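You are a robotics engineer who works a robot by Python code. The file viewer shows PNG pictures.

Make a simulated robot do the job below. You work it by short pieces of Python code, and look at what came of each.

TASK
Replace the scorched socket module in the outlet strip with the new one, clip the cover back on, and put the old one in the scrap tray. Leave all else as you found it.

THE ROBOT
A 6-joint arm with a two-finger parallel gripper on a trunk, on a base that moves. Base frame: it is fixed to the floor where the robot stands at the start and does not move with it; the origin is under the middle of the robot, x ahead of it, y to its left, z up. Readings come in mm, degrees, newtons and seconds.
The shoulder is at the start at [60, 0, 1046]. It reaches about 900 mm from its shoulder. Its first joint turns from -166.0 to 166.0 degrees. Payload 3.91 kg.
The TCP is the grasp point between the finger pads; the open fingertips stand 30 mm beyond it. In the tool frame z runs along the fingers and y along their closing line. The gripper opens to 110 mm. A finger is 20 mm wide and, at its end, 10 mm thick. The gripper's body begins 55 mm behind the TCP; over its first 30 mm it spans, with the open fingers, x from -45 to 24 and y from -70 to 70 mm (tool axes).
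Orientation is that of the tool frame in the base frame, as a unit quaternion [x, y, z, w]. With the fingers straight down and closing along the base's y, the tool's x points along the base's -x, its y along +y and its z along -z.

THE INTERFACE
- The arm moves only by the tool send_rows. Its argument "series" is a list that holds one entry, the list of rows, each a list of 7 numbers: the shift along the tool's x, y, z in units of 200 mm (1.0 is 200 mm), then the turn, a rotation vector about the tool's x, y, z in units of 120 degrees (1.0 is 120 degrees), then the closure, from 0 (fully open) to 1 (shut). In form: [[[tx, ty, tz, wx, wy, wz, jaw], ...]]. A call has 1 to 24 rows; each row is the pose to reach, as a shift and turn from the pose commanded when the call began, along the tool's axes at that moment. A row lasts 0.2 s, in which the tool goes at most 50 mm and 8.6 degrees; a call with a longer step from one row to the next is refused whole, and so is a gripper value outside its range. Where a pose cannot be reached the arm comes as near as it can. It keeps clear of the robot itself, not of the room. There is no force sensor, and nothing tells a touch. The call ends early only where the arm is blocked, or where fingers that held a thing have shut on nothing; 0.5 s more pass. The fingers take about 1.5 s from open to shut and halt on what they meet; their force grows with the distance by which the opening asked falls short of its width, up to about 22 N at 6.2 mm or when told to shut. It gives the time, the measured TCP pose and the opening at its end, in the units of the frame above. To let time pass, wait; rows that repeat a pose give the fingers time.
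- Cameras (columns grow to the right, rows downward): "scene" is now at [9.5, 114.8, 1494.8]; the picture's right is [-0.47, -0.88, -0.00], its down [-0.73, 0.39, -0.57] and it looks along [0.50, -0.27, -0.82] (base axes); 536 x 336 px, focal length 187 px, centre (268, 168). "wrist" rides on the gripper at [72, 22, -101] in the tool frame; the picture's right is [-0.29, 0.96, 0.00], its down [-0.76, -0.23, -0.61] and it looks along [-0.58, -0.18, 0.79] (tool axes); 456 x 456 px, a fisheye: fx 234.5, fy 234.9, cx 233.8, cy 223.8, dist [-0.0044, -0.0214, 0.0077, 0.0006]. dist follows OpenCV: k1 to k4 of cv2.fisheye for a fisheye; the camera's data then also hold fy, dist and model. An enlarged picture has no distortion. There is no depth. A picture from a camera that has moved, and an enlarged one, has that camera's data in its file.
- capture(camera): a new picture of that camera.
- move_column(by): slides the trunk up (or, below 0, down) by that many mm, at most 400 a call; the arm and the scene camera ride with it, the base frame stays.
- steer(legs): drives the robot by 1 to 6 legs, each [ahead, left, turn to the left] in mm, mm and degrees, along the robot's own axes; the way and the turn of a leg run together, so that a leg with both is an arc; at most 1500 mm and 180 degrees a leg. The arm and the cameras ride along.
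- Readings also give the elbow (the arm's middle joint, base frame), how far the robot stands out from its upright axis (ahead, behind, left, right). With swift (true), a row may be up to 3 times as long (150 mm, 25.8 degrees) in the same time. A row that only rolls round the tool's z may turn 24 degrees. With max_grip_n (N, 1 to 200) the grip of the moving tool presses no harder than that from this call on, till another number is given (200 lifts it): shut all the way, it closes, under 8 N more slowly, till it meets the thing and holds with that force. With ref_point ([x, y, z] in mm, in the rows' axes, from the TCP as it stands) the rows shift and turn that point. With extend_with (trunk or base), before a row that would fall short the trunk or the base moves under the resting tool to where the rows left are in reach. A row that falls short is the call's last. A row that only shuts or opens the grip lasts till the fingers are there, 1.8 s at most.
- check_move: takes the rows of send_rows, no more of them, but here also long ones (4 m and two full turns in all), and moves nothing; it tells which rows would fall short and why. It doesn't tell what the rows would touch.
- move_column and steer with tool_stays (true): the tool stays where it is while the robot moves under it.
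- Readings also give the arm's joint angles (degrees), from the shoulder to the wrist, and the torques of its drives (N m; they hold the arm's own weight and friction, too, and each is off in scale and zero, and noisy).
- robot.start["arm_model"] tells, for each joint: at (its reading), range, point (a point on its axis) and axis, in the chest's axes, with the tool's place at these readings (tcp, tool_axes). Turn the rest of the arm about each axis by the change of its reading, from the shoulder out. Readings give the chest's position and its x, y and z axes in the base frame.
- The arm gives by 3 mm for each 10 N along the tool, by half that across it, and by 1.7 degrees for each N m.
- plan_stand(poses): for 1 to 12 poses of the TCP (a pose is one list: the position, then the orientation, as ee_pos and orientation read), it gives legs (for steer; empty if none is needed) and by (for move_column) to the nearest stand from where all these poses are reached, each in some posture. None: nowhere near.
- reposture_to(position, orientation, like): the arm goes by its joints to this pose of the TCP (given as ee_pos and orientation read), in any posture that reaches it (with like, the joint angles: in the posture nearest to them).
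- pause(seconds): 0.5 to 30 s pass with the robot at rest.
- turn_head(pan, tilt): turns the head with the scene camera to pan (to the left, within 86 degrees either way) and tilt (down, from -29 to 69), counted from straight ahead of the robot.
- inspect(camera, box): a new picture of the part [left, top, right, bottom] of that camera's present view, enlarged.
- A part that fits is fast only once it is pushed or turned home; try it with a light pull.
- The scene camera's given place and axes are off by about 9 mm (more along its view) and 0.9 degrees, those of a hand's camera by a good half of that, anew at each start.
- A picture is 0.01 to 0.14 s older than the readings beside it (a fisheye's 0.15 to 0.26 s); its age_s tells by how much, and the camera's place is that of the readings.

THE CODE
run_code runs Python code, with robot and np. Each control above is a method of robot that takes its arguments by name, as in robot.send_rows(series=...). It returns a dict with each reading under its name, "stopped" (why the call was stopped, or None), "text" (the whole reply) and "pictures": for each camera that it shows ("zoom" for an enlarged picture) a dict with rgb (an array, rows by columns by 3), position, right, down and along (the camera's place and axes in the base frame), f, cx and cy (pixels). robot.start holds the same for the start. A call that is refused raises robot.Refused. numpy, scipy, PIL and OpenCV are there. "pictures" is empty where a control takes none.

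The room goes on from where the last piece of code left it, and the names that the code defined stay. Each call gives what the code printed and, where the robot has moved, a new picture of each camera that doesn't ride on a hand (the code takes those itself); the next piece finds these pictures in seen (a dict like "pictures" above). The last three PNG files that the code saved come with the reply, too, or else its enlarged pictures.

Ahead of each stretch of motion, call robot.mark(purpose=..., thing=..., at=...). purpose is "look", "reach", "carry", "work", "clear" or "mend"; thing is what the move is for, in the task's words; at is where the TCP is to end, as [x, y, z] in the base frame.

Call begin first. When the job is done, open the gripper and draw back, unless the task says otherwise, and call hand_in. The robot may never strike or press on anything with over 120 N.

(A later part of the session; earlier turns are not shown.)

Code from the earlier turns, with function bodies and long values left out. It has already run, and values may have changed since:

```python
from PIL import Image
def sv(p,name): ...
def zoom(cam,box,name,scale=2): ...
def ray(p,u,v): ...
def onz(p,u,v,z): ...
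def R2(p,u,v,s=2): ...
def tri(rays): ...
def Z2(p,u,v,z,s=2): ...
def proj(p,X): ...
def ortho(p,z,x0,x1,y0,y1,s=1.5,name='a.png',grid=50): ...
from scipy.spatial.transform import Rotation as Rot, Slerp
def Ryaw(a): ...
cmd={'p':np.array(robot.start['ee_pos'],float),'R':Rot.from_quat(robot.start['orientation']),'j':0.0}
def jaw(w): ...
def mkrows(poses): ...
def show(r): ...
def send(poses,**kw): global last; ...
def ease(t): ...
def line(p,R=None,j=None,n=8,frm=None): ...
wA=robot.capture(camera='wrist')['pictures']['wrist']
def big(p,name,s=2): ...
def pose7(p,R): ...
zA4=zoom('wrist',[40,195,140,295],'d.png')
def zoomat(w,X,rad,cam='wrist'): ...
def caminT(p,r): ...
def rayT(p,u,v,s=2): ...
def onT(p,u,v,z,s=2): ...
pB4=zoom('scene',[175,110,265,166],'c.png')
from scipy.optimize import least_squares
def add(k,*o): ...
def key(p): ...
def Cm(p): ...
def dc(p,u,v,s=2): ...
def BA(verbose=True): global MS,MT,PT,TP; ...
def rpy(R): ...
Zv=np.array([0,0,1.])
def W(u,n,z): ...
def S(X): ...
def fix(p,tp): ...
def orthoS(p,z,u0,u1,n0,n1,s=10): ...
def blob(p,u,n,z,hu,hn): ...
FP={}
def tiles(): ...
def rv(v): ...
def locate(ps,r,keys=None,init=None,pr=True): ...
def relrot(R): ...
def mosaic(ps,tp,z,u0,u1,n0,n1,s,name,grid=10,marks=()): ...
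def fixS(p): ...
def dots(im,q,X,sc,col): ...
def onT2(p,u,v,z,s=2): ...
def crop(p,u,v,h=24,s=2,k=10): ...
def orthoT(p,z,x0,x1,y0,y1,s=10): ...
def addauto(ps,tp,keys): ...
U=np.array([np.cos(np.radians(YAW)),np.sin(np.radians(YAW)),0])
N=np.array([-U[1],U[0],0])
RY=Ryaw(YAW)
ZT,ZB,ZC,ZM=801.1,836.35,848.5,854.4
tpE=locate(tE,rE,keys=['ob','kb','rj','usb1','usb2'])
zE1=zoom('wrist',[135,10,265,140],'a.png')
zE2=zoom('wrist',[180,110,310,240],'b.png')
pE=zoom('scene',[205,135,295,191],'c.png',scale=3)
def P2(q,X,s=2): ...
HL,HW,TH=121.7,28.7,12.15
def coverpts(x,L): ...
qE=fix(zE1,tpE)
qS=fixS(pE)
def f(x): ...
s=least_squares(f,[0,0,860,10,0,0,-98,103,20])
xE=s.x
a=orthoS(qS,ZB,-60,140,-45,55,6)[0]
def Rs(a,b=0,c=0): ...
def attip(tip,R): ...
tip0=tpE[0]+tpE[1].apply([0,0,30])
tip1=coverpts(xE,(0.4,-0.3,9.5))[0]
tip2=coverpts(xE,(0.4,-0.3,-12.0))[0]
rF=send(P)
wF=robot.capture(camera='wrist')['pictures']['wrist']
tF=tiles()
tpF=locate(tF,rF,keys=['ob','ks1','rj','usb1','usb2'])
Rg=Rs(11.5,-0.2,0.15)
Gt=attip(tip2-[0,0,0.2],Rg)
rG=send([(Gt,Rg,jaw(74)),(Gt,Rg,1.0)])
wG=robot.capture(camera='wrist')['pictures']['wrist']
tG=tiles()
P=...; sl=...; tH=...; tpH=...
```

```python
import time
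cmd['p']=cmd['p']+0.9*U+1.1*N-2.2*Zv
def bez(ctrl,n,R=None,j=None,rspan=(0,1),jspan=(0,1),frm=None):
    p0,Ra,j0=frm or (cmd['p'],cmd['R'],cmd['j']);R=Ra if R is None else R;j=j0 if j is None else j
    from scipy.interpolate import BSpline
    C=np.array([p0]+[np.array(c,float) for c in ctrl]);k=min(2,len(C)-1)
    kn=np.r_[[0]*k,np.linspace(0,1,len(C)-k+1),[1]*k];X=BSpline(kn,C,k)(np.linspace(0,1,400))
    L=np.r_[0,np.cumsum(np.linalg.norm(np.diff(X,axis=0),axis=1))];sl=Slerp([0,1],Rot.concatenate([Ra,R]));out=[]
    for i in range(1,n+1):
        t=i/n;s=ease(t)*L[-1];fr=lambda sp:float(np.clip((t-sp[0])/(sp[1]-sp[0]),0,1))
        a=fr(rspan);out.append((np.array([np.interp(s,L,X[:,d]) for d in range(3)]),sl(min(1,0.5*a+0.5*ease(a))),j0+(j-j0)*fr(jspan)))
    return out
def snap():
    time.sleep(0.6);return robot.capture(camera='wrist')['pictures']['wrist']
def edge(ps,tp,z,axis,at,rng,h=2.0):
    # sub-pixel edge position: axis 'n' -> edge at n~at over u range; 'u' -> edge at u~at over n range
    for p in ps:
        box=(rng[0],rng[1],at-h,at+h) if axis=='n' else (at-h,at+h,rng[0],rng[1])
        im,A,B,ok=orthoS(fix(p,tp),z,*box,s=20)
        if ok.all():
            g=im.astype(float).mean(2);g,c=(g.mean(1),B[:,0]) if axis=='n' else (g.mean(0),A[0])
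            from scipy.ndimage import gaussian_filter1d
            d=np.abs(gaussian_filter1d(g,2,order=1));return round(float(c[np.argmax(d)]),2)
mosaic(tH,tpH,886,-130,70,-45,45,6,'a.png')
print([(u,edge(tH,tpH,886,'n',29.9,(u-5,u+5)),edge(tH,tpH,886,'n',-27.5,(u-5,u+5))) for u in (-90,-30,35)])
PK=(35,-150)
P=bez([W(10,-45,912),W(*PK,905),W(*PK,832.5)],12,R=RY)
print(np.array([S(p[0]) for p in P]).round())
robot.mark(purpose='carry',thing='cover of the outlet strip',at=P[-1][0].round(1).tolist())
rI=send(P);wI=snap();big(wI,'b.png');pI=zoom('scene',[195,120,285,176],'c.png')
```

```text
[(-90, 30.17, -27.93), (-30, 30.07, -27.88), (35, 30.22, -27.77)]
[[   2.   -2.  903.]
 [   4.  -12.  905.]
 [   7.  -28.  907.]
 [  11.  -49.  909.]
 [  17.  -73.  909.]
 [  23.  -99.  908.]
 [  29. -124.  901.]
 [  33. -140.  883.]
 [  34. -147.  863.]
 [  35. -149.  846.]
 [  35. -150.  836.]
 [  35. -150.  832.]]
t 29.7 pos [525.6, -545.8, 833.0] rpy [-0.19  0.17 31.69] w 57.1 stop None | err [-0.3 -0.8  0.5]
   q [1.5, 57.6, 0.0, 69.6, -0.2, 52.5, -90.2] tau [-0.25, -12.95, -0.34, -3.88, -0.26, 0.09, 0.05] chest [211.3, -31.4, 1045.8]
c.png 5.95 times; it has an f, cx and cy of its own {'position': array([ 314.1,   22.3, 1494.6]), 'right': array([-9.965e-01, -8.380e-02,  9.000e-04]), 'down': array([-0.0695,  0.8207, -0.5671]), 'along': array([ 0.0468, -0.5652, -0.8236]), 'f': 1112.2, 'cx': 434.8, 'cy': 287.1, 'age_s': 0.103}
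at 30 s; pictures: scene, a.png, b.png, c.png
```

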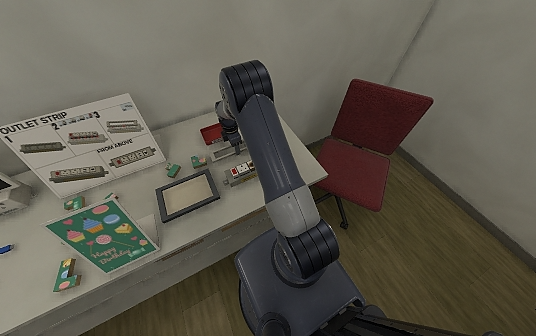

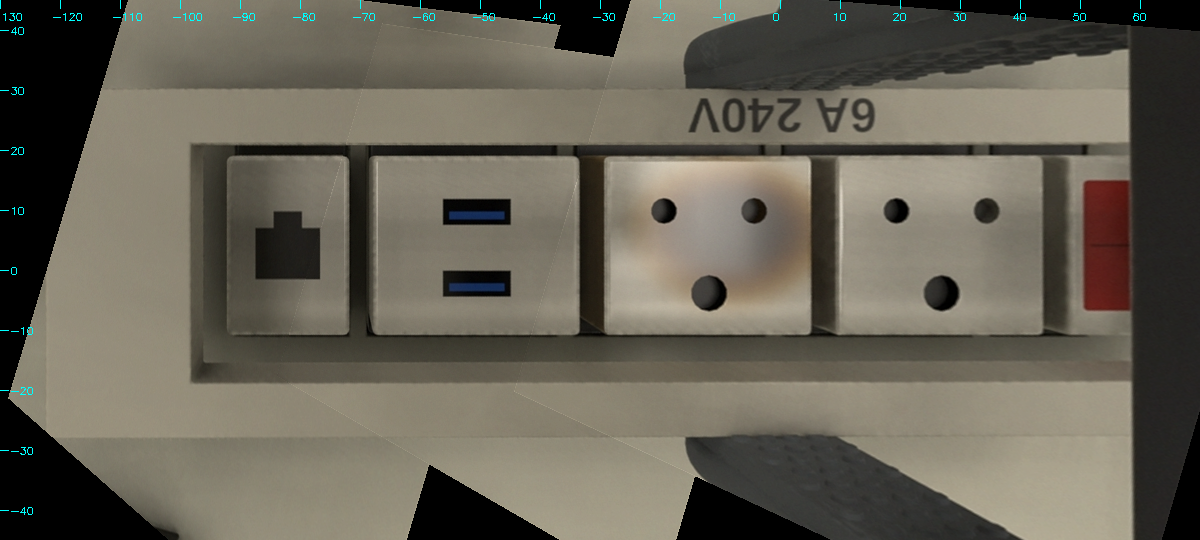

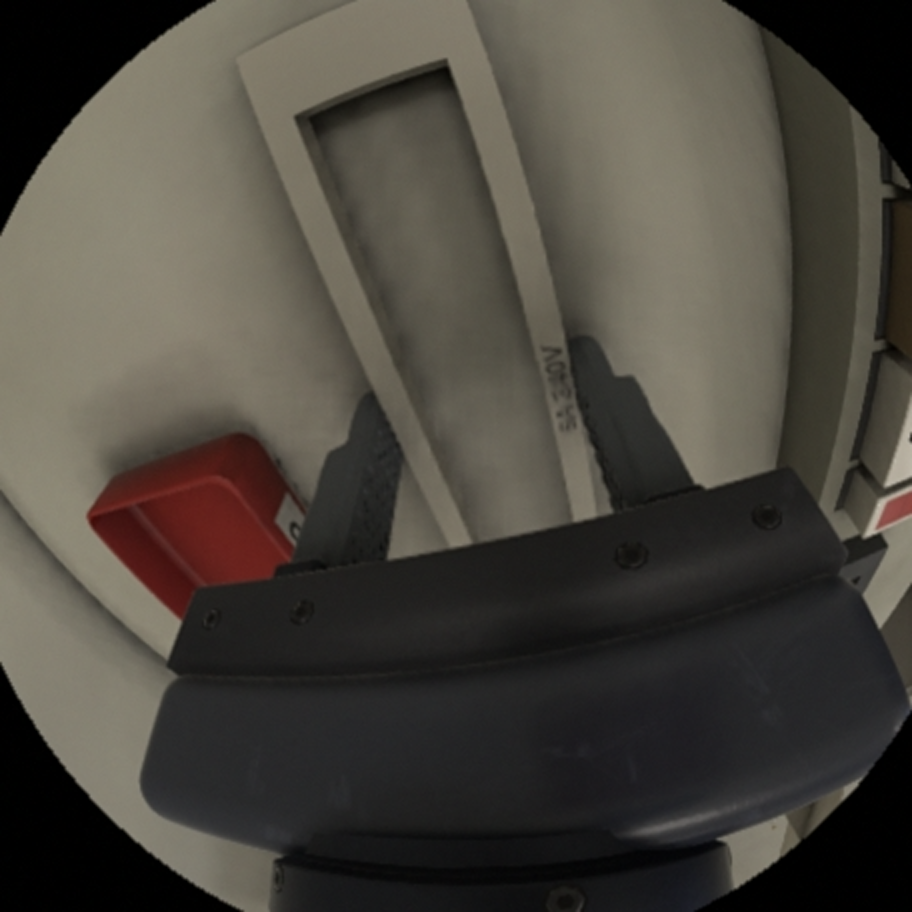

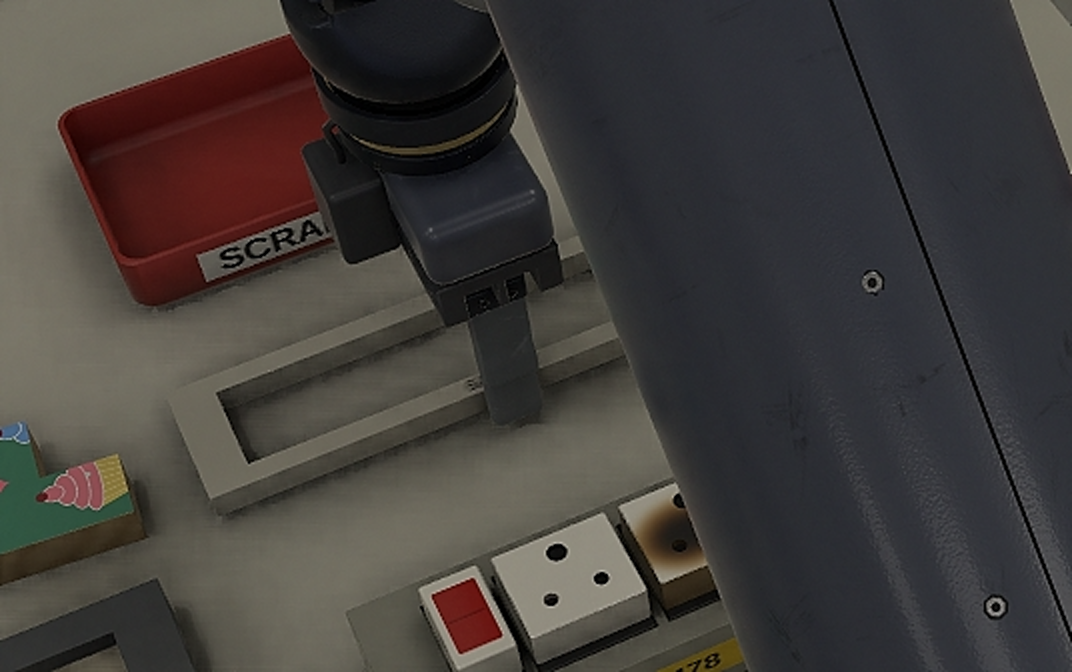

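```python
UM=4.85
robot.mark(purpose='clear',thing='cover of the outlet strip',at=W(*PK,831.4).round(1).tolist())
rJ=send([(W(*PK,831.4),RY,1.0),(W(*PK,831.4),RY,jaw(72))])
wJ=snap();tJ=tiles()
P=bez([W(*PK,900),W(20,-75,915),W(UM,0,915),W(UM,0,868.8)],13,R=RY,j=jaw(56),jspan=(0.4,0.7))
print(np.array([S(p[0]) for p in P]).round())
robot.mark(purpose='reach',thing='scorched socket module',at=P[-1][0].round(1).tolist())
rK=send(P);wK=snap();big(wJ,'a.png');big(wK,'b.png');tK=tiles();tpK=locate(tK,rK,keys=['ob','ks1','rj','usb1','usb2'])
mosaic(tK,tpK,ZB,-130,70,-45,45,6,'c.png');
```

```text
t 30.4 pos [525.4, -544.9, 832.7] rpy [-0.05  0.25 31.69] w 72.2 stop None | err [-0.5  0.1  1.3]
   q [1.4, 57.7, 0.0, 69.5, -0.2, 52.6, -90.1] tau [-0.14, -13.28, -0.45, -4.14, -0.2, 0.04, 0.12] chest [211.3, -31.4, 1045.8]
[[  35. -150.  835.]
 [  35. -150.  845.]
 [  35. -148.  861.]
 [  33. -142.  882.]
 [  30. -127.  902.]
 [  25. -101.  910.]
 [  20.  -73.  913.]
 [  14.  -46.  915.]
 [   9.  -21.  912.]
 [   6.   -6.  898.]
 [   5.   -1.  882.]
 [   5.   -0.  872.]
 [   5.   -0.  869.]]
t 33.3 pos [420.2, -432.7, 870.3] rpy [-1.100e-01  3.000e-02  3.169e+01] w 56.0 stop None | err [-1.7  0.1  1.5]
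   q [6.0, 38.0, 0.0, 102.0, 0.0, 40.0, -94.8] tau [-0.77, -9.27, -0.38, -2.88, -0.25, 0.02, 0.09] chest [211.1, -31.1, 1045.8]
seen TCP (u,n,z) [4.0200e+00 2.1000e-01 8.7152e+02] rot [-0.12  0.08  0.16] cmd [  4.85  -0.   868.8 ] read [  3.5    0.96 870.3 ] ['ks1', 'rj', 'usb1', 'usb2'] res [-0.1 -0.  -0.2 -0.1  0.1  0.1  0.1  0. ]
at 33 s; pictures: scene, a.png, b.png, c.png
```

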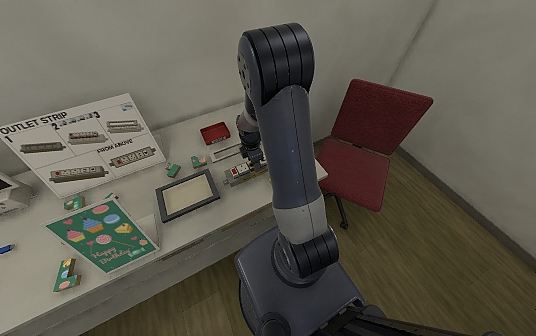

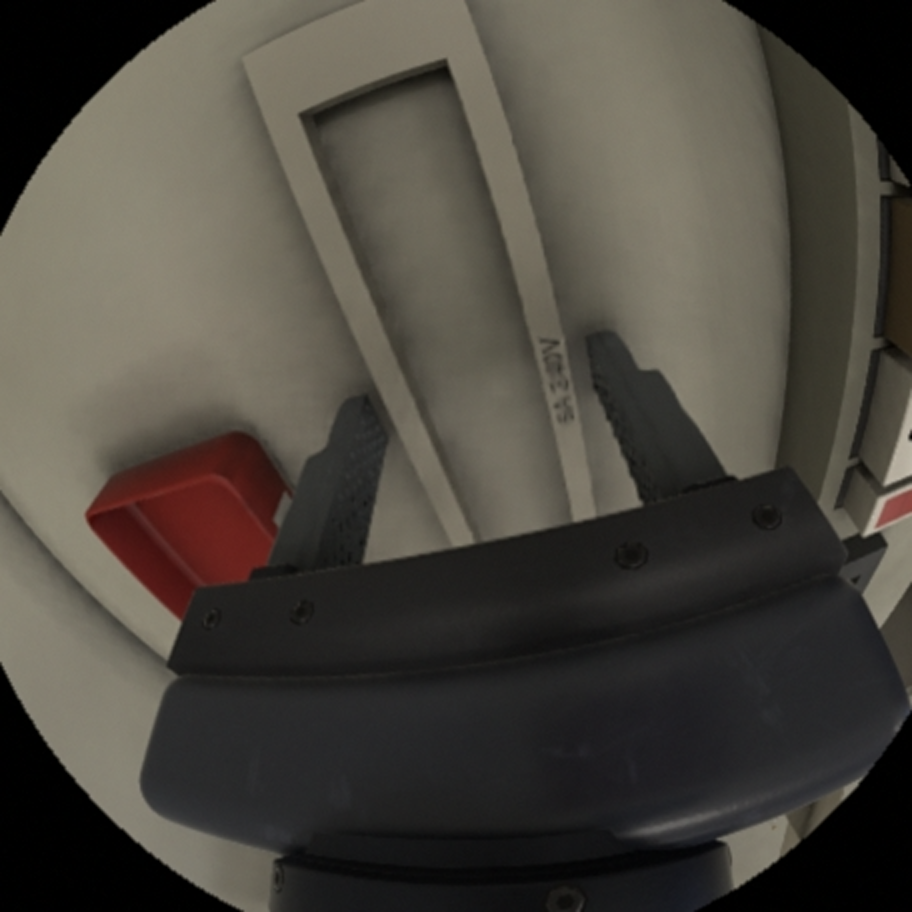

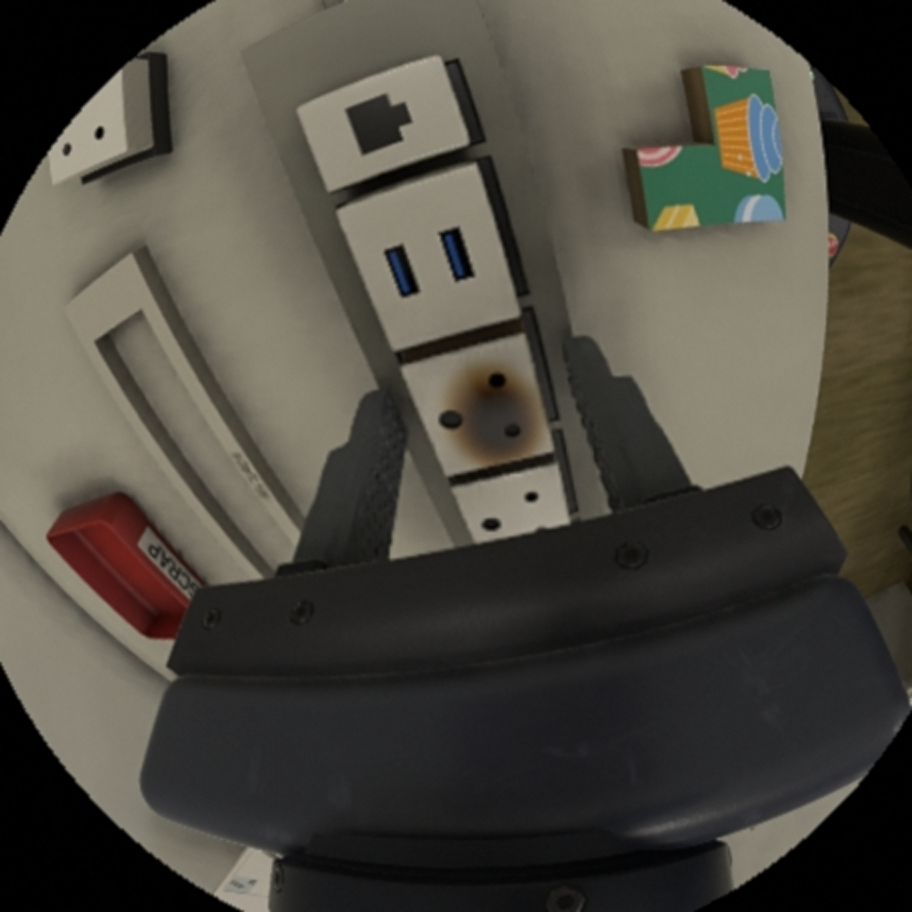

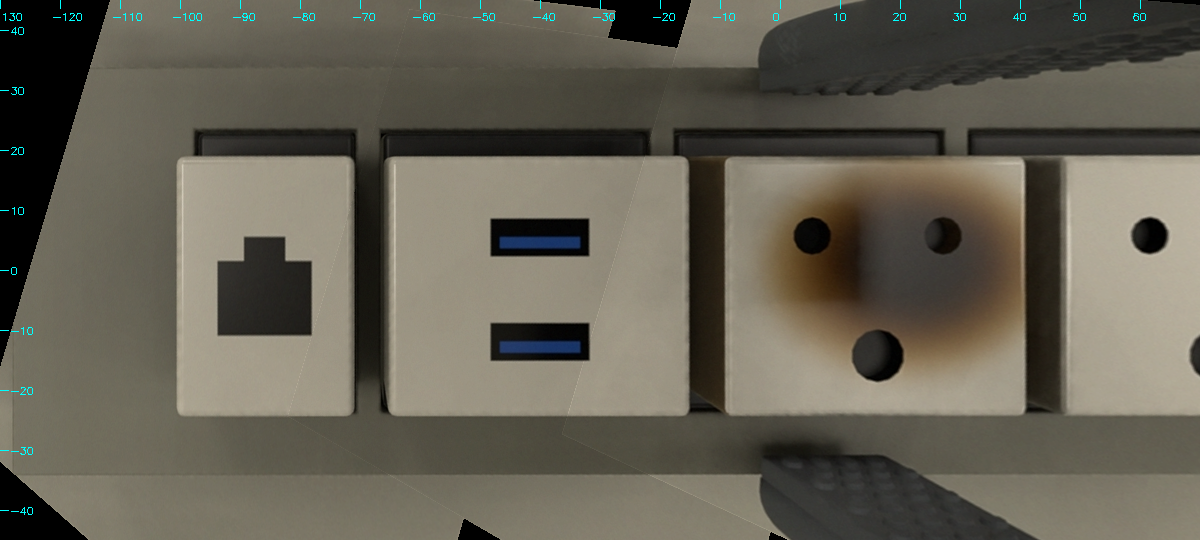

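```python
robot.mark(purpose='reach',thing='scorched socket module',at=W(UM,0,868.2).round(1).tolist())
G=W(UM,0,868.2)
rL=send([(G,RY,jaw(50)),(G,RY,1.0)])
wL=snap();big(wL,'b.png');tL=tiles();tpL=locate(tL,rL,keys=['ob','ks1','rj','usb1','usb2'])
mosaic(tL,tpL,ZM,-130,70,-45,45,6,'c.png')
qq=fixS(pB4)
def Zs(q,u,v,z,s=2):
    o,d=ray(q,(u+.5)/s-.5,(v+.5)/s-.5);return o+d*(z-o[2])/d[2]
qa=fix(zA4,TP[key(wA)])
for a,b in [((500,258),(657,275)),((190,346),(577,140)),((540,645),(297,237)),((801,588),(362,384))]:
    x,e=tri([R2(qa,*a),R2(qq,*b)]);print(S(x).round(1),e)
for u,n in ((95,-275),(95,-268)):
    print(W(u,n,0),robot.check_move(series=[mkrows([(W(u,n,z),RY,1) for z in (910,895,852)])])['text'])
```

```text
t 34.3 pos [420.7, -434.2, 869.2] rpy [3.000e-02 1.100e-01 3.169e+01] w 37.0 stop None | err [-1.2 -1.4  1. ]
   q [5.8, 38.1, 0.0, 101.9, -0.2, 40.0, -94.6] tau [-1.29, -9.83, -0.56, -2.95, 0.18, -0.06, 0.04] chest [210.9, -31.1, 1045.8]
seen TCP (u,n,z) [ 4.4100e+00 -2.1000e-01  8.6828e+02] rot [0.03 0.13 0.18] cmd [  4.85  -0.   868.2 ] read [ 3.140e+00 -5.800e-01  8.692e+02] ['ks1', 'rj', 'usb1', 'usb2'] res [-0.  -0.  -0.   0.   0.1 -0.   0.   0. ]
[  23.5 -234.4  833.4] [0.9, 0.9]
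[  24.8 -330.5  831.4] [0.4, 0.4]
[ 149.7 -329.6  831.9] [0.3, 0.3]
[ 149.5 -237.1  831. ] [0.4, 0.4]
[ 642.37565705 -620.22789417    0.        ] every row is in reach
[ 638.71920885 -614.25877476    0.        ] every row is in reach
at 34 s; pictures: scene, b.png, c.png
```

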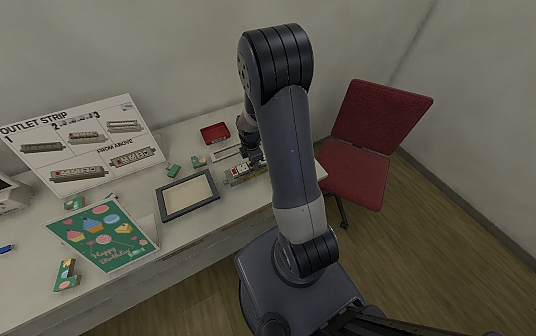

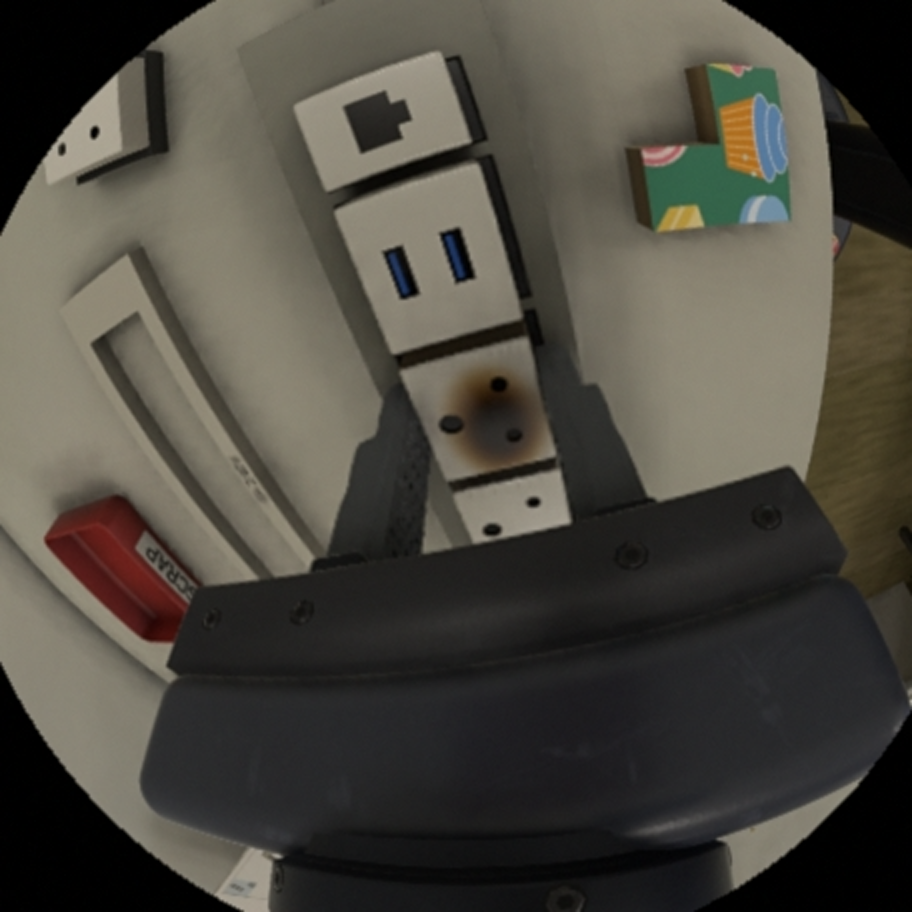

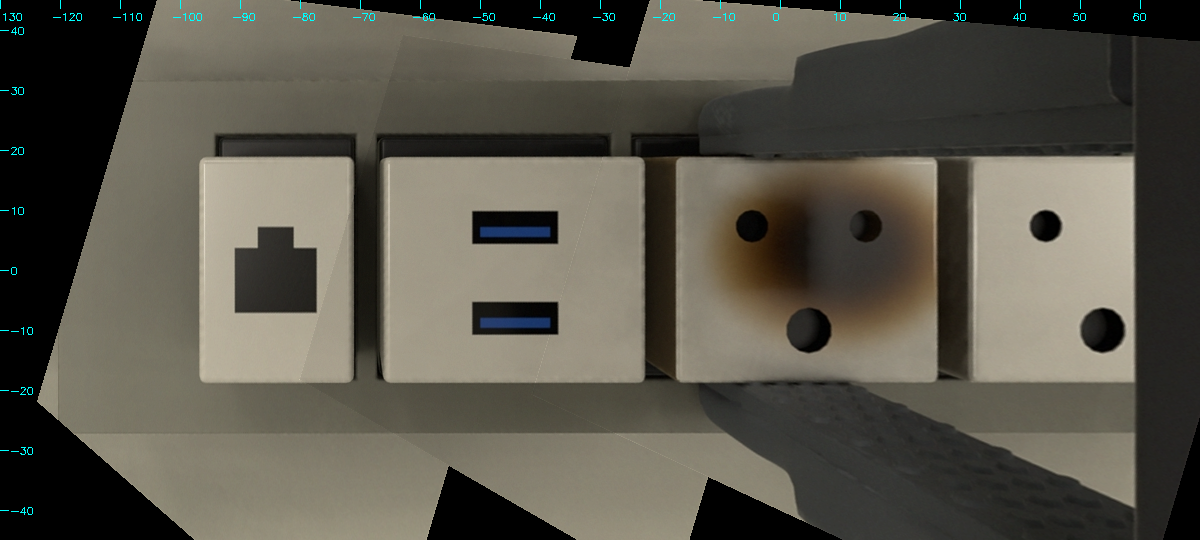

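```python
zs=[869.5,871.5,874,876.5,879,882,886,892,899,905,908,908.5]
robot.mark(purpose='work',thing='scorched socket module',at=W(UM,0,908.5).round(1).tolist())
rM=send([(W(UM,0,z),RY,1.0) for z in zs])
wM=snap();big(wM,'a.png');tM=tiles();pM=zoom('scene',[205,135,295,191],'c.png')
```

```text
t 36.9 pos [419.9, -433.1, 909.1] rpy [3.000e-02 1.100e-01 3.169e+01] w 37.0 stop None | err [-2.  -0.3  0.6]
   q [6.0, 32.6, 0.0, 101.1, -0.1, 46.2, -94.8] tau [0.48, -9.34, -0.35, -3.51, -0.15, 0.2, 0.03] chest [211.0, -30.9, 1045.8]
c.png 5.95 times; it has an f, cx and cy of its own {'position': array([ 313.6,   22.9, 1494.6]), 'right': array([-9.965e-01, -8.380e-02,  6.000e-04]), 'down': array([-0.0694,  0.8205, -0.5675]), 'along': array([ 0.0471, -0.5655, -0.8234]), 'f': 1112.2, 'cx': 375.2, 'cy': 197.8, 'age_s': 0.099}
at 37 s; pictures: scene, a.png, c.png
```

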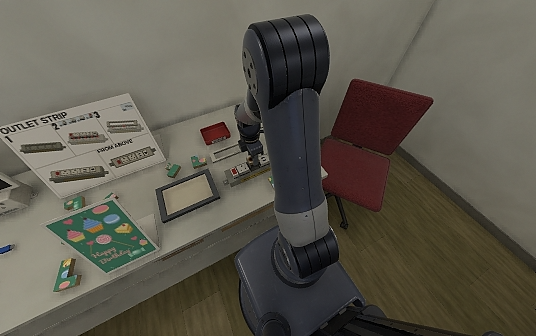

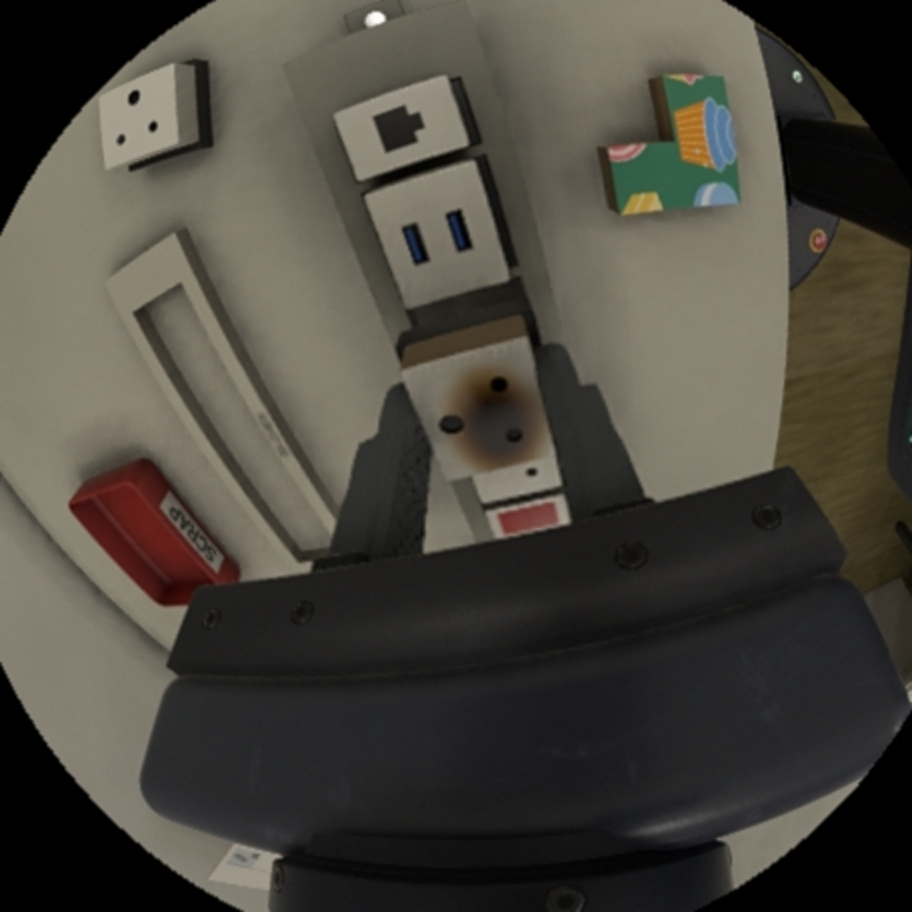

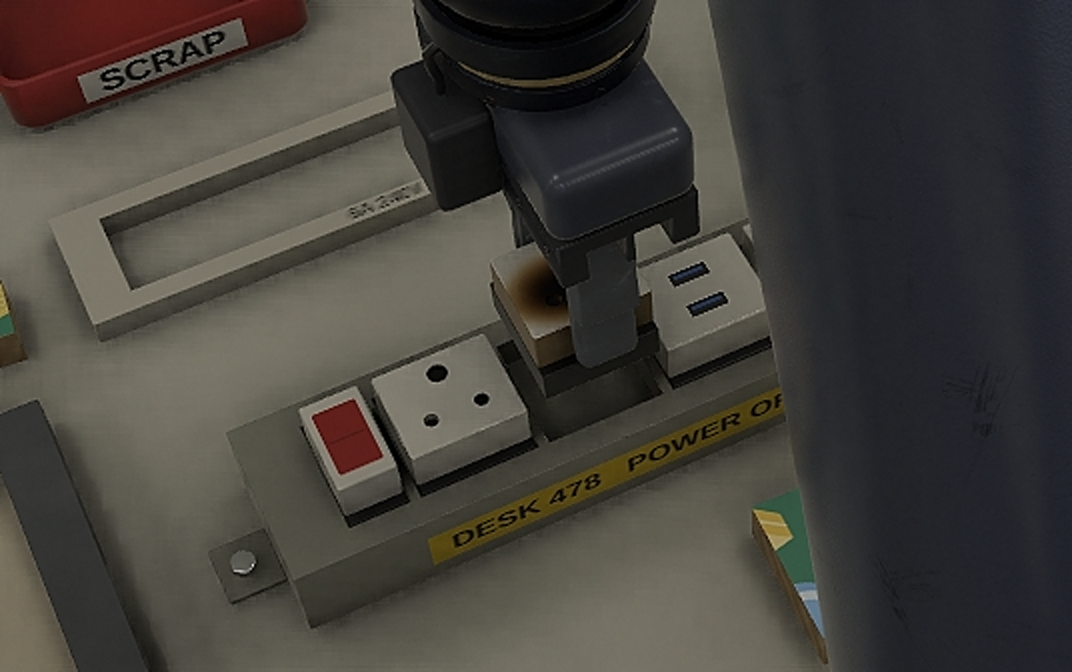

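```python
tpM=locate(tM,rM,keys=['rj','usb1','usb2'])
zM1=zoomat(wM,[342,-600,825],40)
TR=(87,-281)
P=bez([W(20,-60,912),W(*TR,905),W(*TR,849.5)],14,R=RY)
P=bez([W(20,-60,912),W(70,-225,908),W(*TR,903),W(*TR,849.5)],14,R=RY)
print(np.array([S(p[0]) for p in P]).round());print(robot.check_move(series=[mkrows(P)])['text'])
robot.mark(purpose='carry',thing='scorched socket module to the scrap tray',at=P[-1][0].round(1).tolist())
rN=send(P);wN=snap();big(wN,'a.png');pN=zoom('scene',[175,110,265,166],'b.png');pN2=zoom('scene',[205,135,295,191],'c.png')
```

```text
seen TCP (u,n,z) [3.6500e+00 2.9000e-01 9.0716e+02] rot [0.02 0.07 0.24] cmd [  4.85  -0.   908.5 ] read [3.030e+00 7.800e-01 9.091e+02] ['rj', 'usb1', 'usb2'] res [-0.   0.2  0.  -0.1 -0.  -0.1]
[[   6.   -4.  909.]
 [   9.  -16.  909.]
 [  14.  -35.  910.]
 [  21.  -61.  911.]
 [  30.  -91.  911.]
 [  40. -125.  910.]
 [  50. -160.  910.]
 [  61. -196.  908.]
 [  71. -230.  907.]
 [  80. -260.  904.]
 [  86. -276.  885.]
 [  87. -280.  866.]
 [  87. -281.  854.]
 [  87. -281.  850.]]
every row is in reach
t 40.0 pos [639.1, -630.0, 851.0] rpy [3.000e-02 1.100e-01 3.169e+01] w 37.0 stop None | err [ 0.4 -0.5  1.5]
   q [-3.0, 78.6, 0.0, 21.8, -0.1, 79.5, -85.8] tau [-0.32, -16.0, -0.61, -5.12, -0.16, 0.15, 0.06] chest [211.6, -31.5, 1045.8]
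b.png 5.95 times; it has an f, cx and cy of its own {'position': array([ 314.5,   22.1, 1494.6]), 'right': array([-0.9965, -0.0838,  0.0011]), 'down': array([-0.0697,  0.8208, -0.5669]), 'along': array([ 0.0466, -0.565 , -0.8238]), 'f': 1112.2, 'cx': 553.9, 'cy': 346.7, 'age_s': 0.105}
c.png 5.95 times; it has an f, cx and cy of its own {'position': array([ 314.5,   22.1, 1494.6]), 'right': array([-0.9965, -0.0838,  0.0011]), 'down': array([-0.0697,  0.8208, -0.5669]), 'along': array([ 0.0466, -0.565 , -0.8238]), 'f': 1112.2, 'cx': 375.2, 'cy': 197.8, 'age_s': 0.105}
at 40 s; pictures: scene, a.png, b.png, c.png
```

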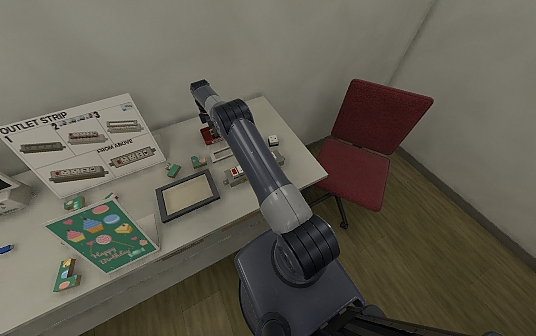

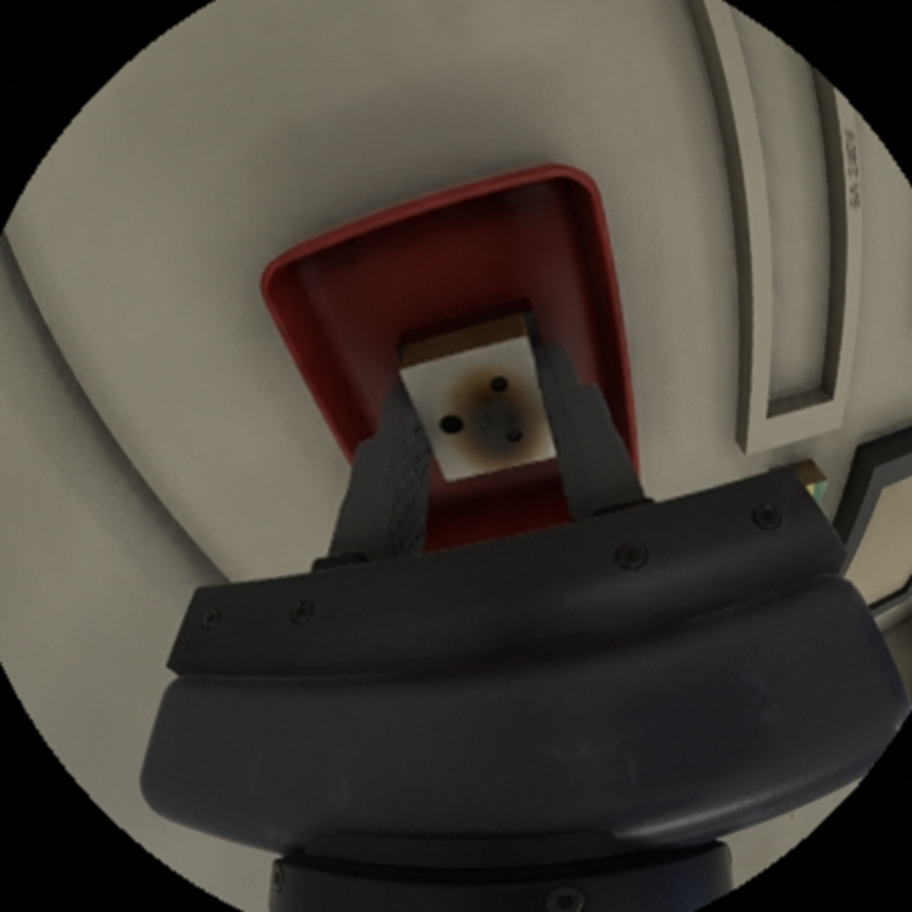

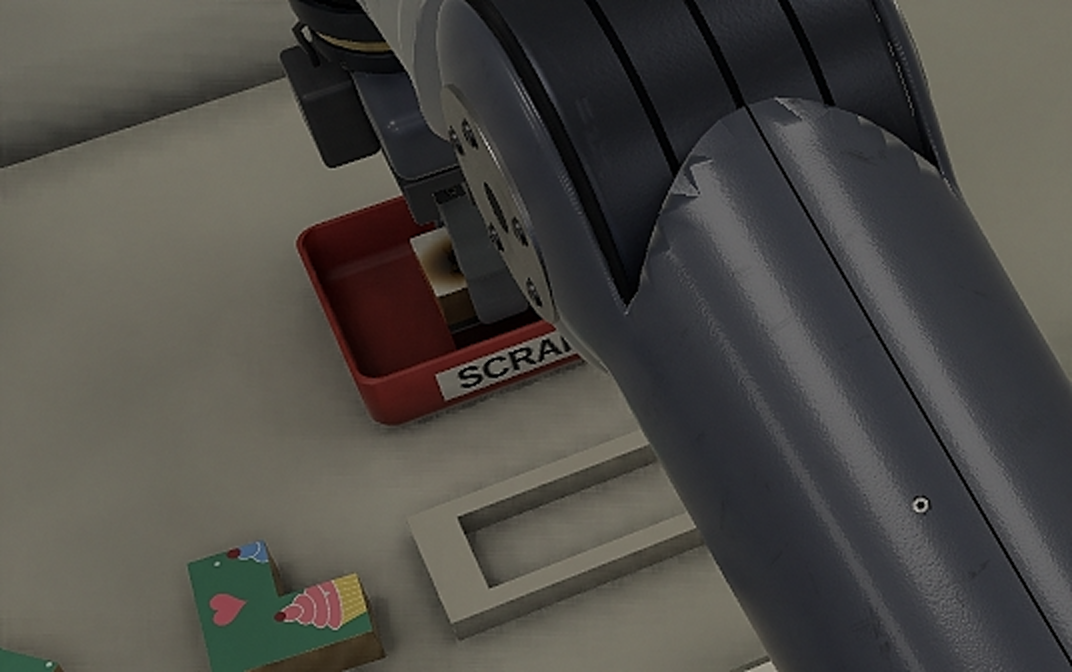

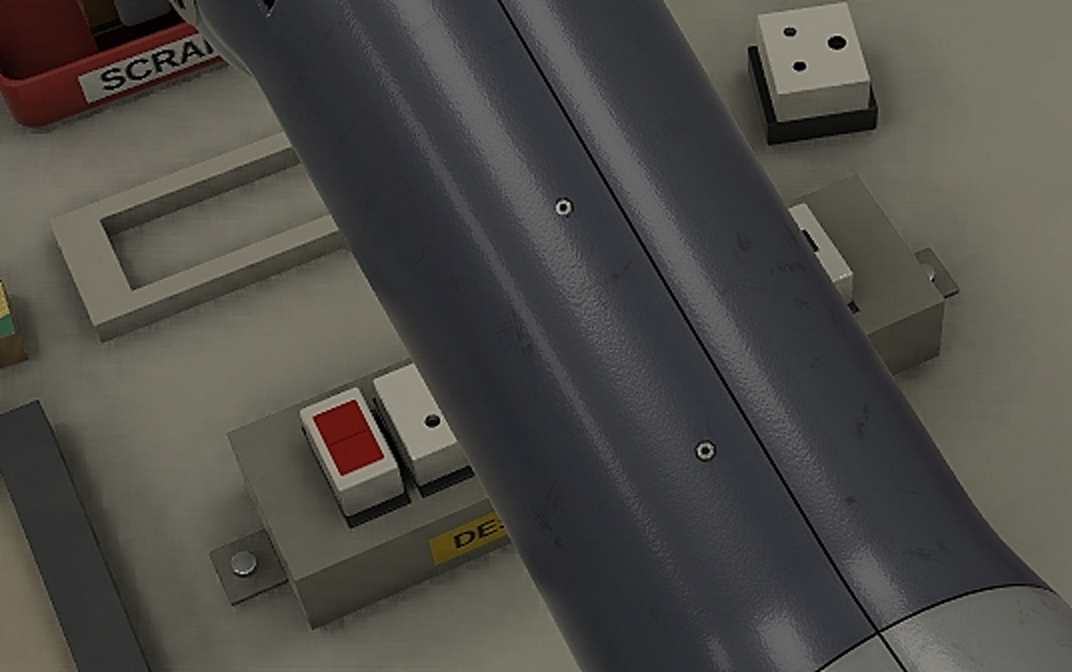

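```python
robot.mark(purpose='clear',thing='scorched socket module',at=W(*TR,849).round(1).tolist())
rO=send([(W(*TR,849.2),RY,1.0),(W(*TR,849.2),RY,jaw(52))])
NM=np.array([347.3,-600.1,0]);RN=Ryaw(-75.0)
P=bez([W(*TR,905),W(40,-245,908),NM+[25,0,912],NM+[0,0,905],NM+[0,0,848.5]],21,R=RN,j=jaw(58),rspan=(0.13,0.85),jspan=(0.4,0.45))
print(np.array([[*S(p[0]),rpy(p[1])[2]] for p in P]).round());print(robot.check_move(series=[mkrows(P)])['text'])
print(np.abs(np.diff([rpy(p[1])[2] for p in P])).max())
```

```text
t 40.6 pos [638.5, -630.5, 849.0] rpy [3.00e-02 1.10e-01 3.18e+01] w 52.0 stop None | err [-0.2 -1.  -0.2]
   q [-3.0, 78.6, 0.0, 22.0, -0.1, 79.4, -85.8] tau [-0.41, -16.03, -0.92, -5.51, -0.2, 0.13, 0.12] chest [211.6, -31.6, 1045.8]
[[  87. -281.  851.   31.]
 [  87. -281.  858.   31.]
 [  86. -280.  868.   30.]
 [  84. -279.  882.   26.]
 [  77. -274.  898.   21.]
 [  63. -262.  907.   14.]
 [  44. -248.  907.    7.]
 [  23. -232.  908.   -2.]
 [   1. -215.  909.  -10.]
 [ -21. -197.  909.  -19.]
 [ -44. -180.  910.  -28.]
 [ -66. -162.  910.  -37.]
 [ -88. -145.  911.  -46.]
 [-109. -130.  911.  -53.]
 [-128. -115.  910.  -60.]
 [-142. -106.  900.  -67.]
 [-145. -105.  882.  -72.]
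 [-146. -104.  868.  -75.]
 [-146. -104.  857.  -75.]
 [-146. -104.  851.  -75.]
 [-146. -104.  848.  -75.]]
every row is in reach
9.040000000000003
at 41 s; pictures: scene
```

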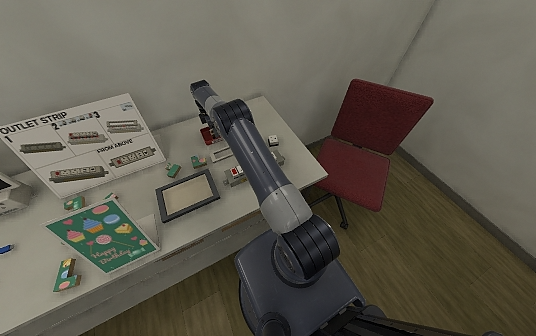

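```python
P=bez([W(*TR,905),W(40,-245,908),NM+[25,0,912],NM+[0,0,905],NM+[0,0,849]],23,R=RN,j=jaw(58),rspan=(0.13,0.85),jspan=(0.4,0.42))
P.append((NM+[0,0,848.6],RN,jaw(58)))
robot.mark(purpose='reach',thing='new socket module',at=P[-1][0].round(1).tolist())
rP=send(P);wP=snap();big(wP,'a.png');tP=tiles()
I3=(np.zeros(3),Rot.identity())
def modfit(p,x0=(0,0,0),name=None):
    # pose of a socket module's top in the tool frame, shown as if the tool stood at (UM,0,868.3) square to the strip
    tp=(W(UM,0,868.3),RY);q=fix(p,tp);O=[]
    for k in ('ob','os1','os2'):
        b=blob(q,FP[k][0]+x0[0],FP[k][1]+x0[1],ZM+x0[2],7,7)
        if b: O.append((k,proj(q,W(b[0],b[1],ZM+x0[2]))[0]))
    def f(x):
        c,s=np.cos(np.radians(x[3])),np.sin(np.radians(x[3]))
        return np.concatenate([proj(q,W(UM+x[0]+c*(FP[k][0]-UM)-s*FP[k][1],x[1]+s*(FP[k][0]-UM)+c*FP[k][1],ZM+x[2]))[0]-uv for k,uv in O])
    s=least_squares(f,[*x0,0]);print('module du,dn,dz,dyaw',s.x.round(2),s.fun.round(2))
    x=s.x;z=ZM+x[2]
    print(' edges u',[[edge([p],tp,z,'u',UM+x[0]+sg*21.7,(x[1]+a-3,x[1]+a+3),1.2) for a in (-13,13)] for sg in (-1,1)],'n',[[edge([p],tp,z,'n',x[1]+sg*18.7,(UM+x[0]+a-3,UM+x[0]+a+3),1.2) for a in (-16,16)] for sg in (-1,1)])
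    if name: mosaic([p],tp,z,-45,55,-40,40,10,name,marks=[(UM+a*21.7,b*18.7) for a in (-1,1) for b in (-1,1)])
    return s.x
xP=modfit(tP[0],(0,0,-2),'b.png')
```

```text
t 45.9 pos [346.5, -601.9, 848.6] rpy [ 3.200e-01 -4.000e-02 -7.489e+01] w 58.0 stop None | err [-0.8 -1.8  0. ]
   q [21.7, 54.5, 0.0, 72.7, 0.3, 52.7, -4.3] tau [-0.5, -12.56, 0.08, -3.53, -0.14, 0.03, 0.14] chest [210.8, -31.5, 1045.8]
module du,dn,dz,dyaw [-1.29  2.61 -2.77  0.22] [ 0.13 -0.31 -0.28 -0.01  0.17  0.32]
 edges u [[-18.52, -18.62], [25.13, 24.58]] n [[-16.22, -16.22], [21.43, 21.28]]
at 46 s; pictures: scene, a.png, b.png
```

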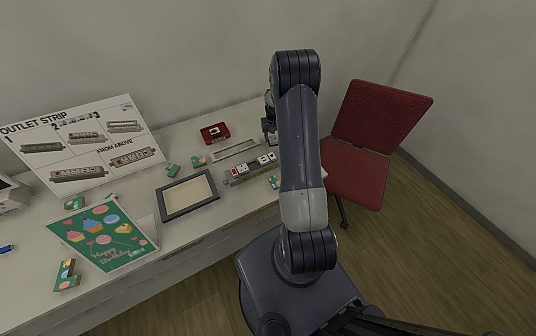

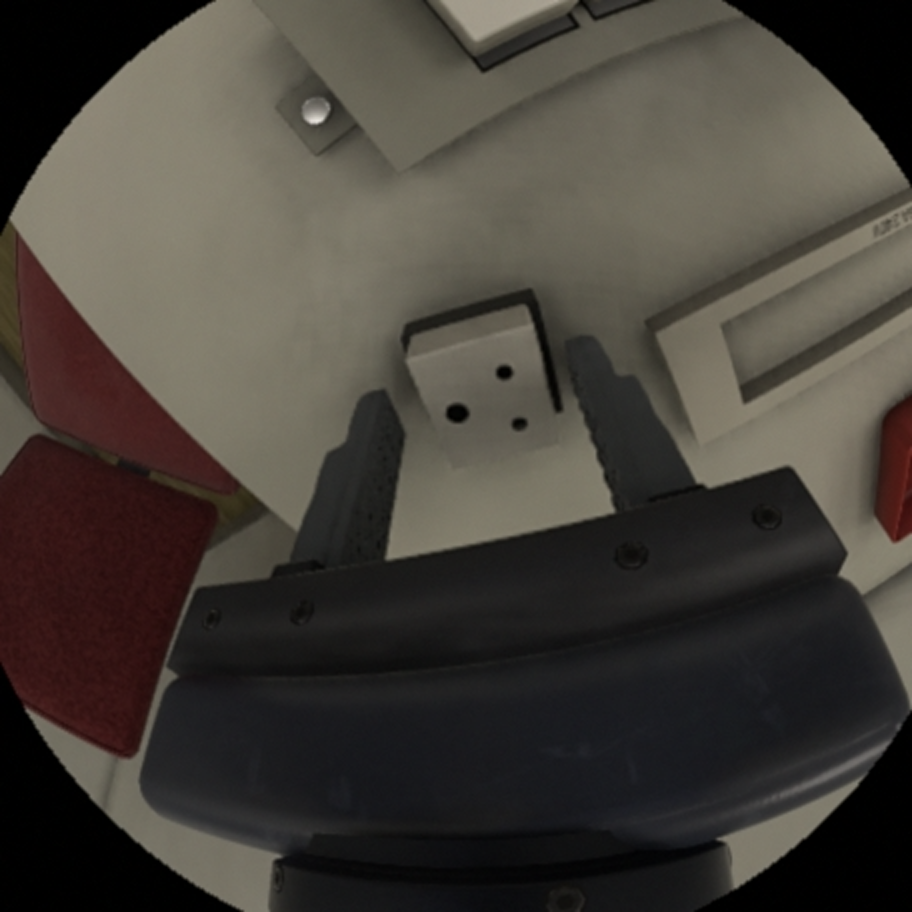

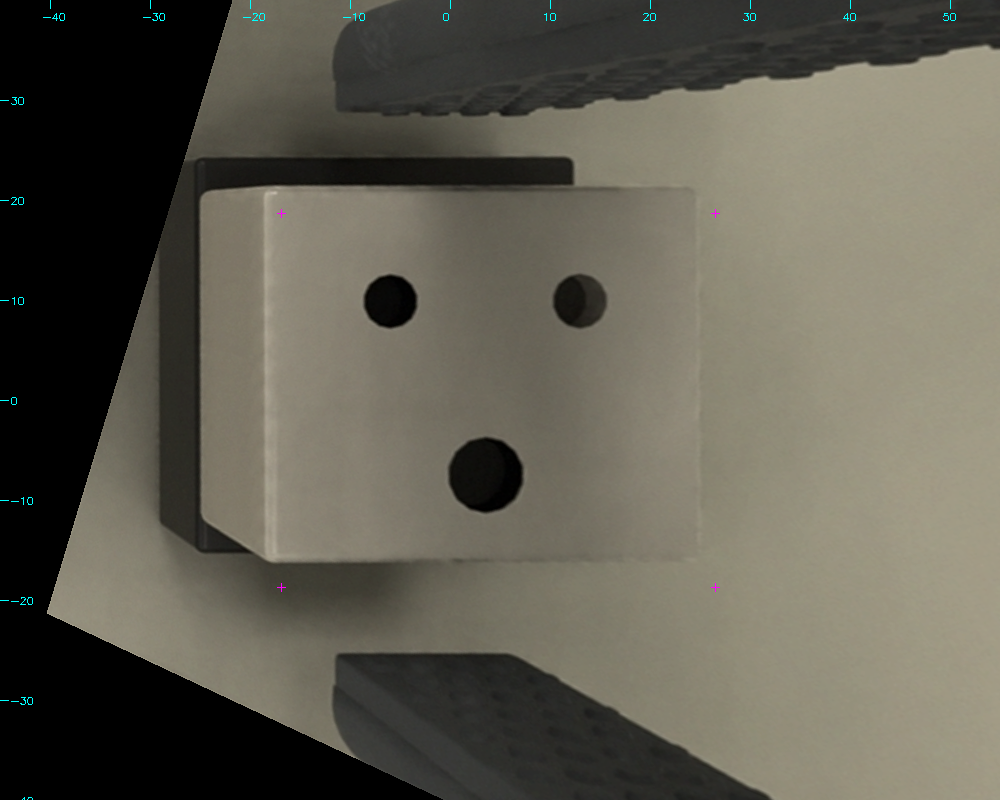

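```python
Gn=NM+[0,0,848.3]+RN.apply([0.8,1.9,0])
robot.mark(purpose='reach',thing='new socket module',at=Gn.round(1).tolist())
rQ=send([(Gn,RN,jaw(52)),(Gn,RN,1.0)])
wQ=snap();tQ=tiles();xQ=modfit(tQ[0],(0,0,-2),'a.png')
if 35<rQ['width']<39:
    H=W(UM-xQ[0]+0.4,-xQ[1],906)
    P=bez([Gn+[0,0,72],W(-60,-60,925),H+[0,0,19],H+[0,0,0.4]],19,R=Rs(0,0,-0.1),rspan=(0.08,0.95))
    P.append((H,Rs(0,0,-0.1),1.0))
    print(np.array([[*S(p[0]),rpy(p[1])[2]] for p in P]).round())
    robot.mark(purpose='carry',thing='new socket module',at=H.round(1).tolist())
    rR=send(P);wR=snap();big(wR,'b.png');tR=tiles();tpR=locate(tR,rR,keys=['rj','usb1','usb2','ks2','red']);xR=modfit(tR[0],(0,0,-2))
    pR=zoom('scene',[205,135,295,191],'c.png')
```

```text
t 47.0 pos [347.6, -598.6, 849.6] rpy [ 2.500e-01  5.000e-02 -7.489e+01] w 37.0 stop None | err [-1.3  0.2  1.3]
   q [21.4, 54.4, 0.0, 72.9, 0.3, 52.7, -3.9] tau [-1.05, -11.68, -0.56, -2.65, -0.04, 0.25, 0.11] chest [210.8, -31.4, 1045.8]
module du,dn,dz,dyaw [-0.24  0.31 -2.55  0.22] [ 0.17 -0.33 -0.32 -0.04  0.17  0.38]
 edges u [[-17.46, -17.56], [25.79, 25.99]] n [[-18.47, -18.07], [19.13, 18.73]]
[[-144. -103.  850.  -75.]
 [-144. -103.  855.  -73.]
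 [-144. -103.  863.  -69.]
 [-142. -103.  874.  -64.]
 [-140. -101.  887.  -58.]
 [-134.  -98.  902.  -52.]
 [-124.  -93.  915.  -44.]
 [-108.  -85.  922.  -36.]
 [ -91.  -76.  923.  -28.]
 [ -74.  -66.  924.  -20.]
 [ -57.  -55.  925.  -12.]
 [ -42.  -43.  925.   -4.]
 [ -29.  -32.  925.    4.]
 [ -17.  -21.  924.   11.]
 [  -7.  -12.  922.   17.]
 [   0.   -5.  918.   23.]
 [   4.   -1.  913.   27.]
 [   5.   -0.  908.   31.]
 [   5.   -0.  906.   31.]
 [   5.   -0.  906.   31.]]
t 51.2 pos [420.8, -434.0, 907.2] rpy [-3.000e-02 -1.100e-01  3.121e+01] w 37.0 stop None | err [-1.8 -1.3  1.2]
   q [6.0, 32.9, 0.0, 101.0, 0.2, 46.1, -94.6] tau [-1.26, -8.57, -0.39, -3.83, -0.18, 0.01, 0.04] chest [211.0, -31.0, 1045.8]
seen TCP (u,n,z) [ 4.4100e+00 -2.0000e-01  9.0814e+02] rot [-0.03 -0.16 -0.24] cmd [ 5.49e+00 -3.10e-01  9.06e+02] read [ 3.330e+00 -4.600e-01  9.072e+02] ['rj', 'usb1', 'usb2', 'ks2', 'red'] res [-0.1  0.   0.1 -0.1  0.   0.  -0.1 -0.   0.   0.1]
module du,dn,dz,dyaw [-0.33  0.33 -2.44  0.19] [ 0.05 -0.27 -0.22  0.06  0.19  0.21]
 edges u [[-17.56, -17.61], [25.94, 25.64]] n [[-18.44, -18.34], [19.11, 18.76]]
c.png 5.95 times; it has an f, cx and cy of its own {'position': array([ 313.6,   22.8, 1494.6]), 'right': array([-9.965e-01, -8.380e-02,  6.000e-04]), 'down': array([-0.0694,  0.8205, -0.5674]), 'along': array([ 0.0471, -0.5655, -0.8234]), 'f': 1112.2, 'cx': 375.2, 'cy': 197.8, 'age_s': 0.091}
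at 51 s; pictures: scene, a.png, b.png, c.png
```

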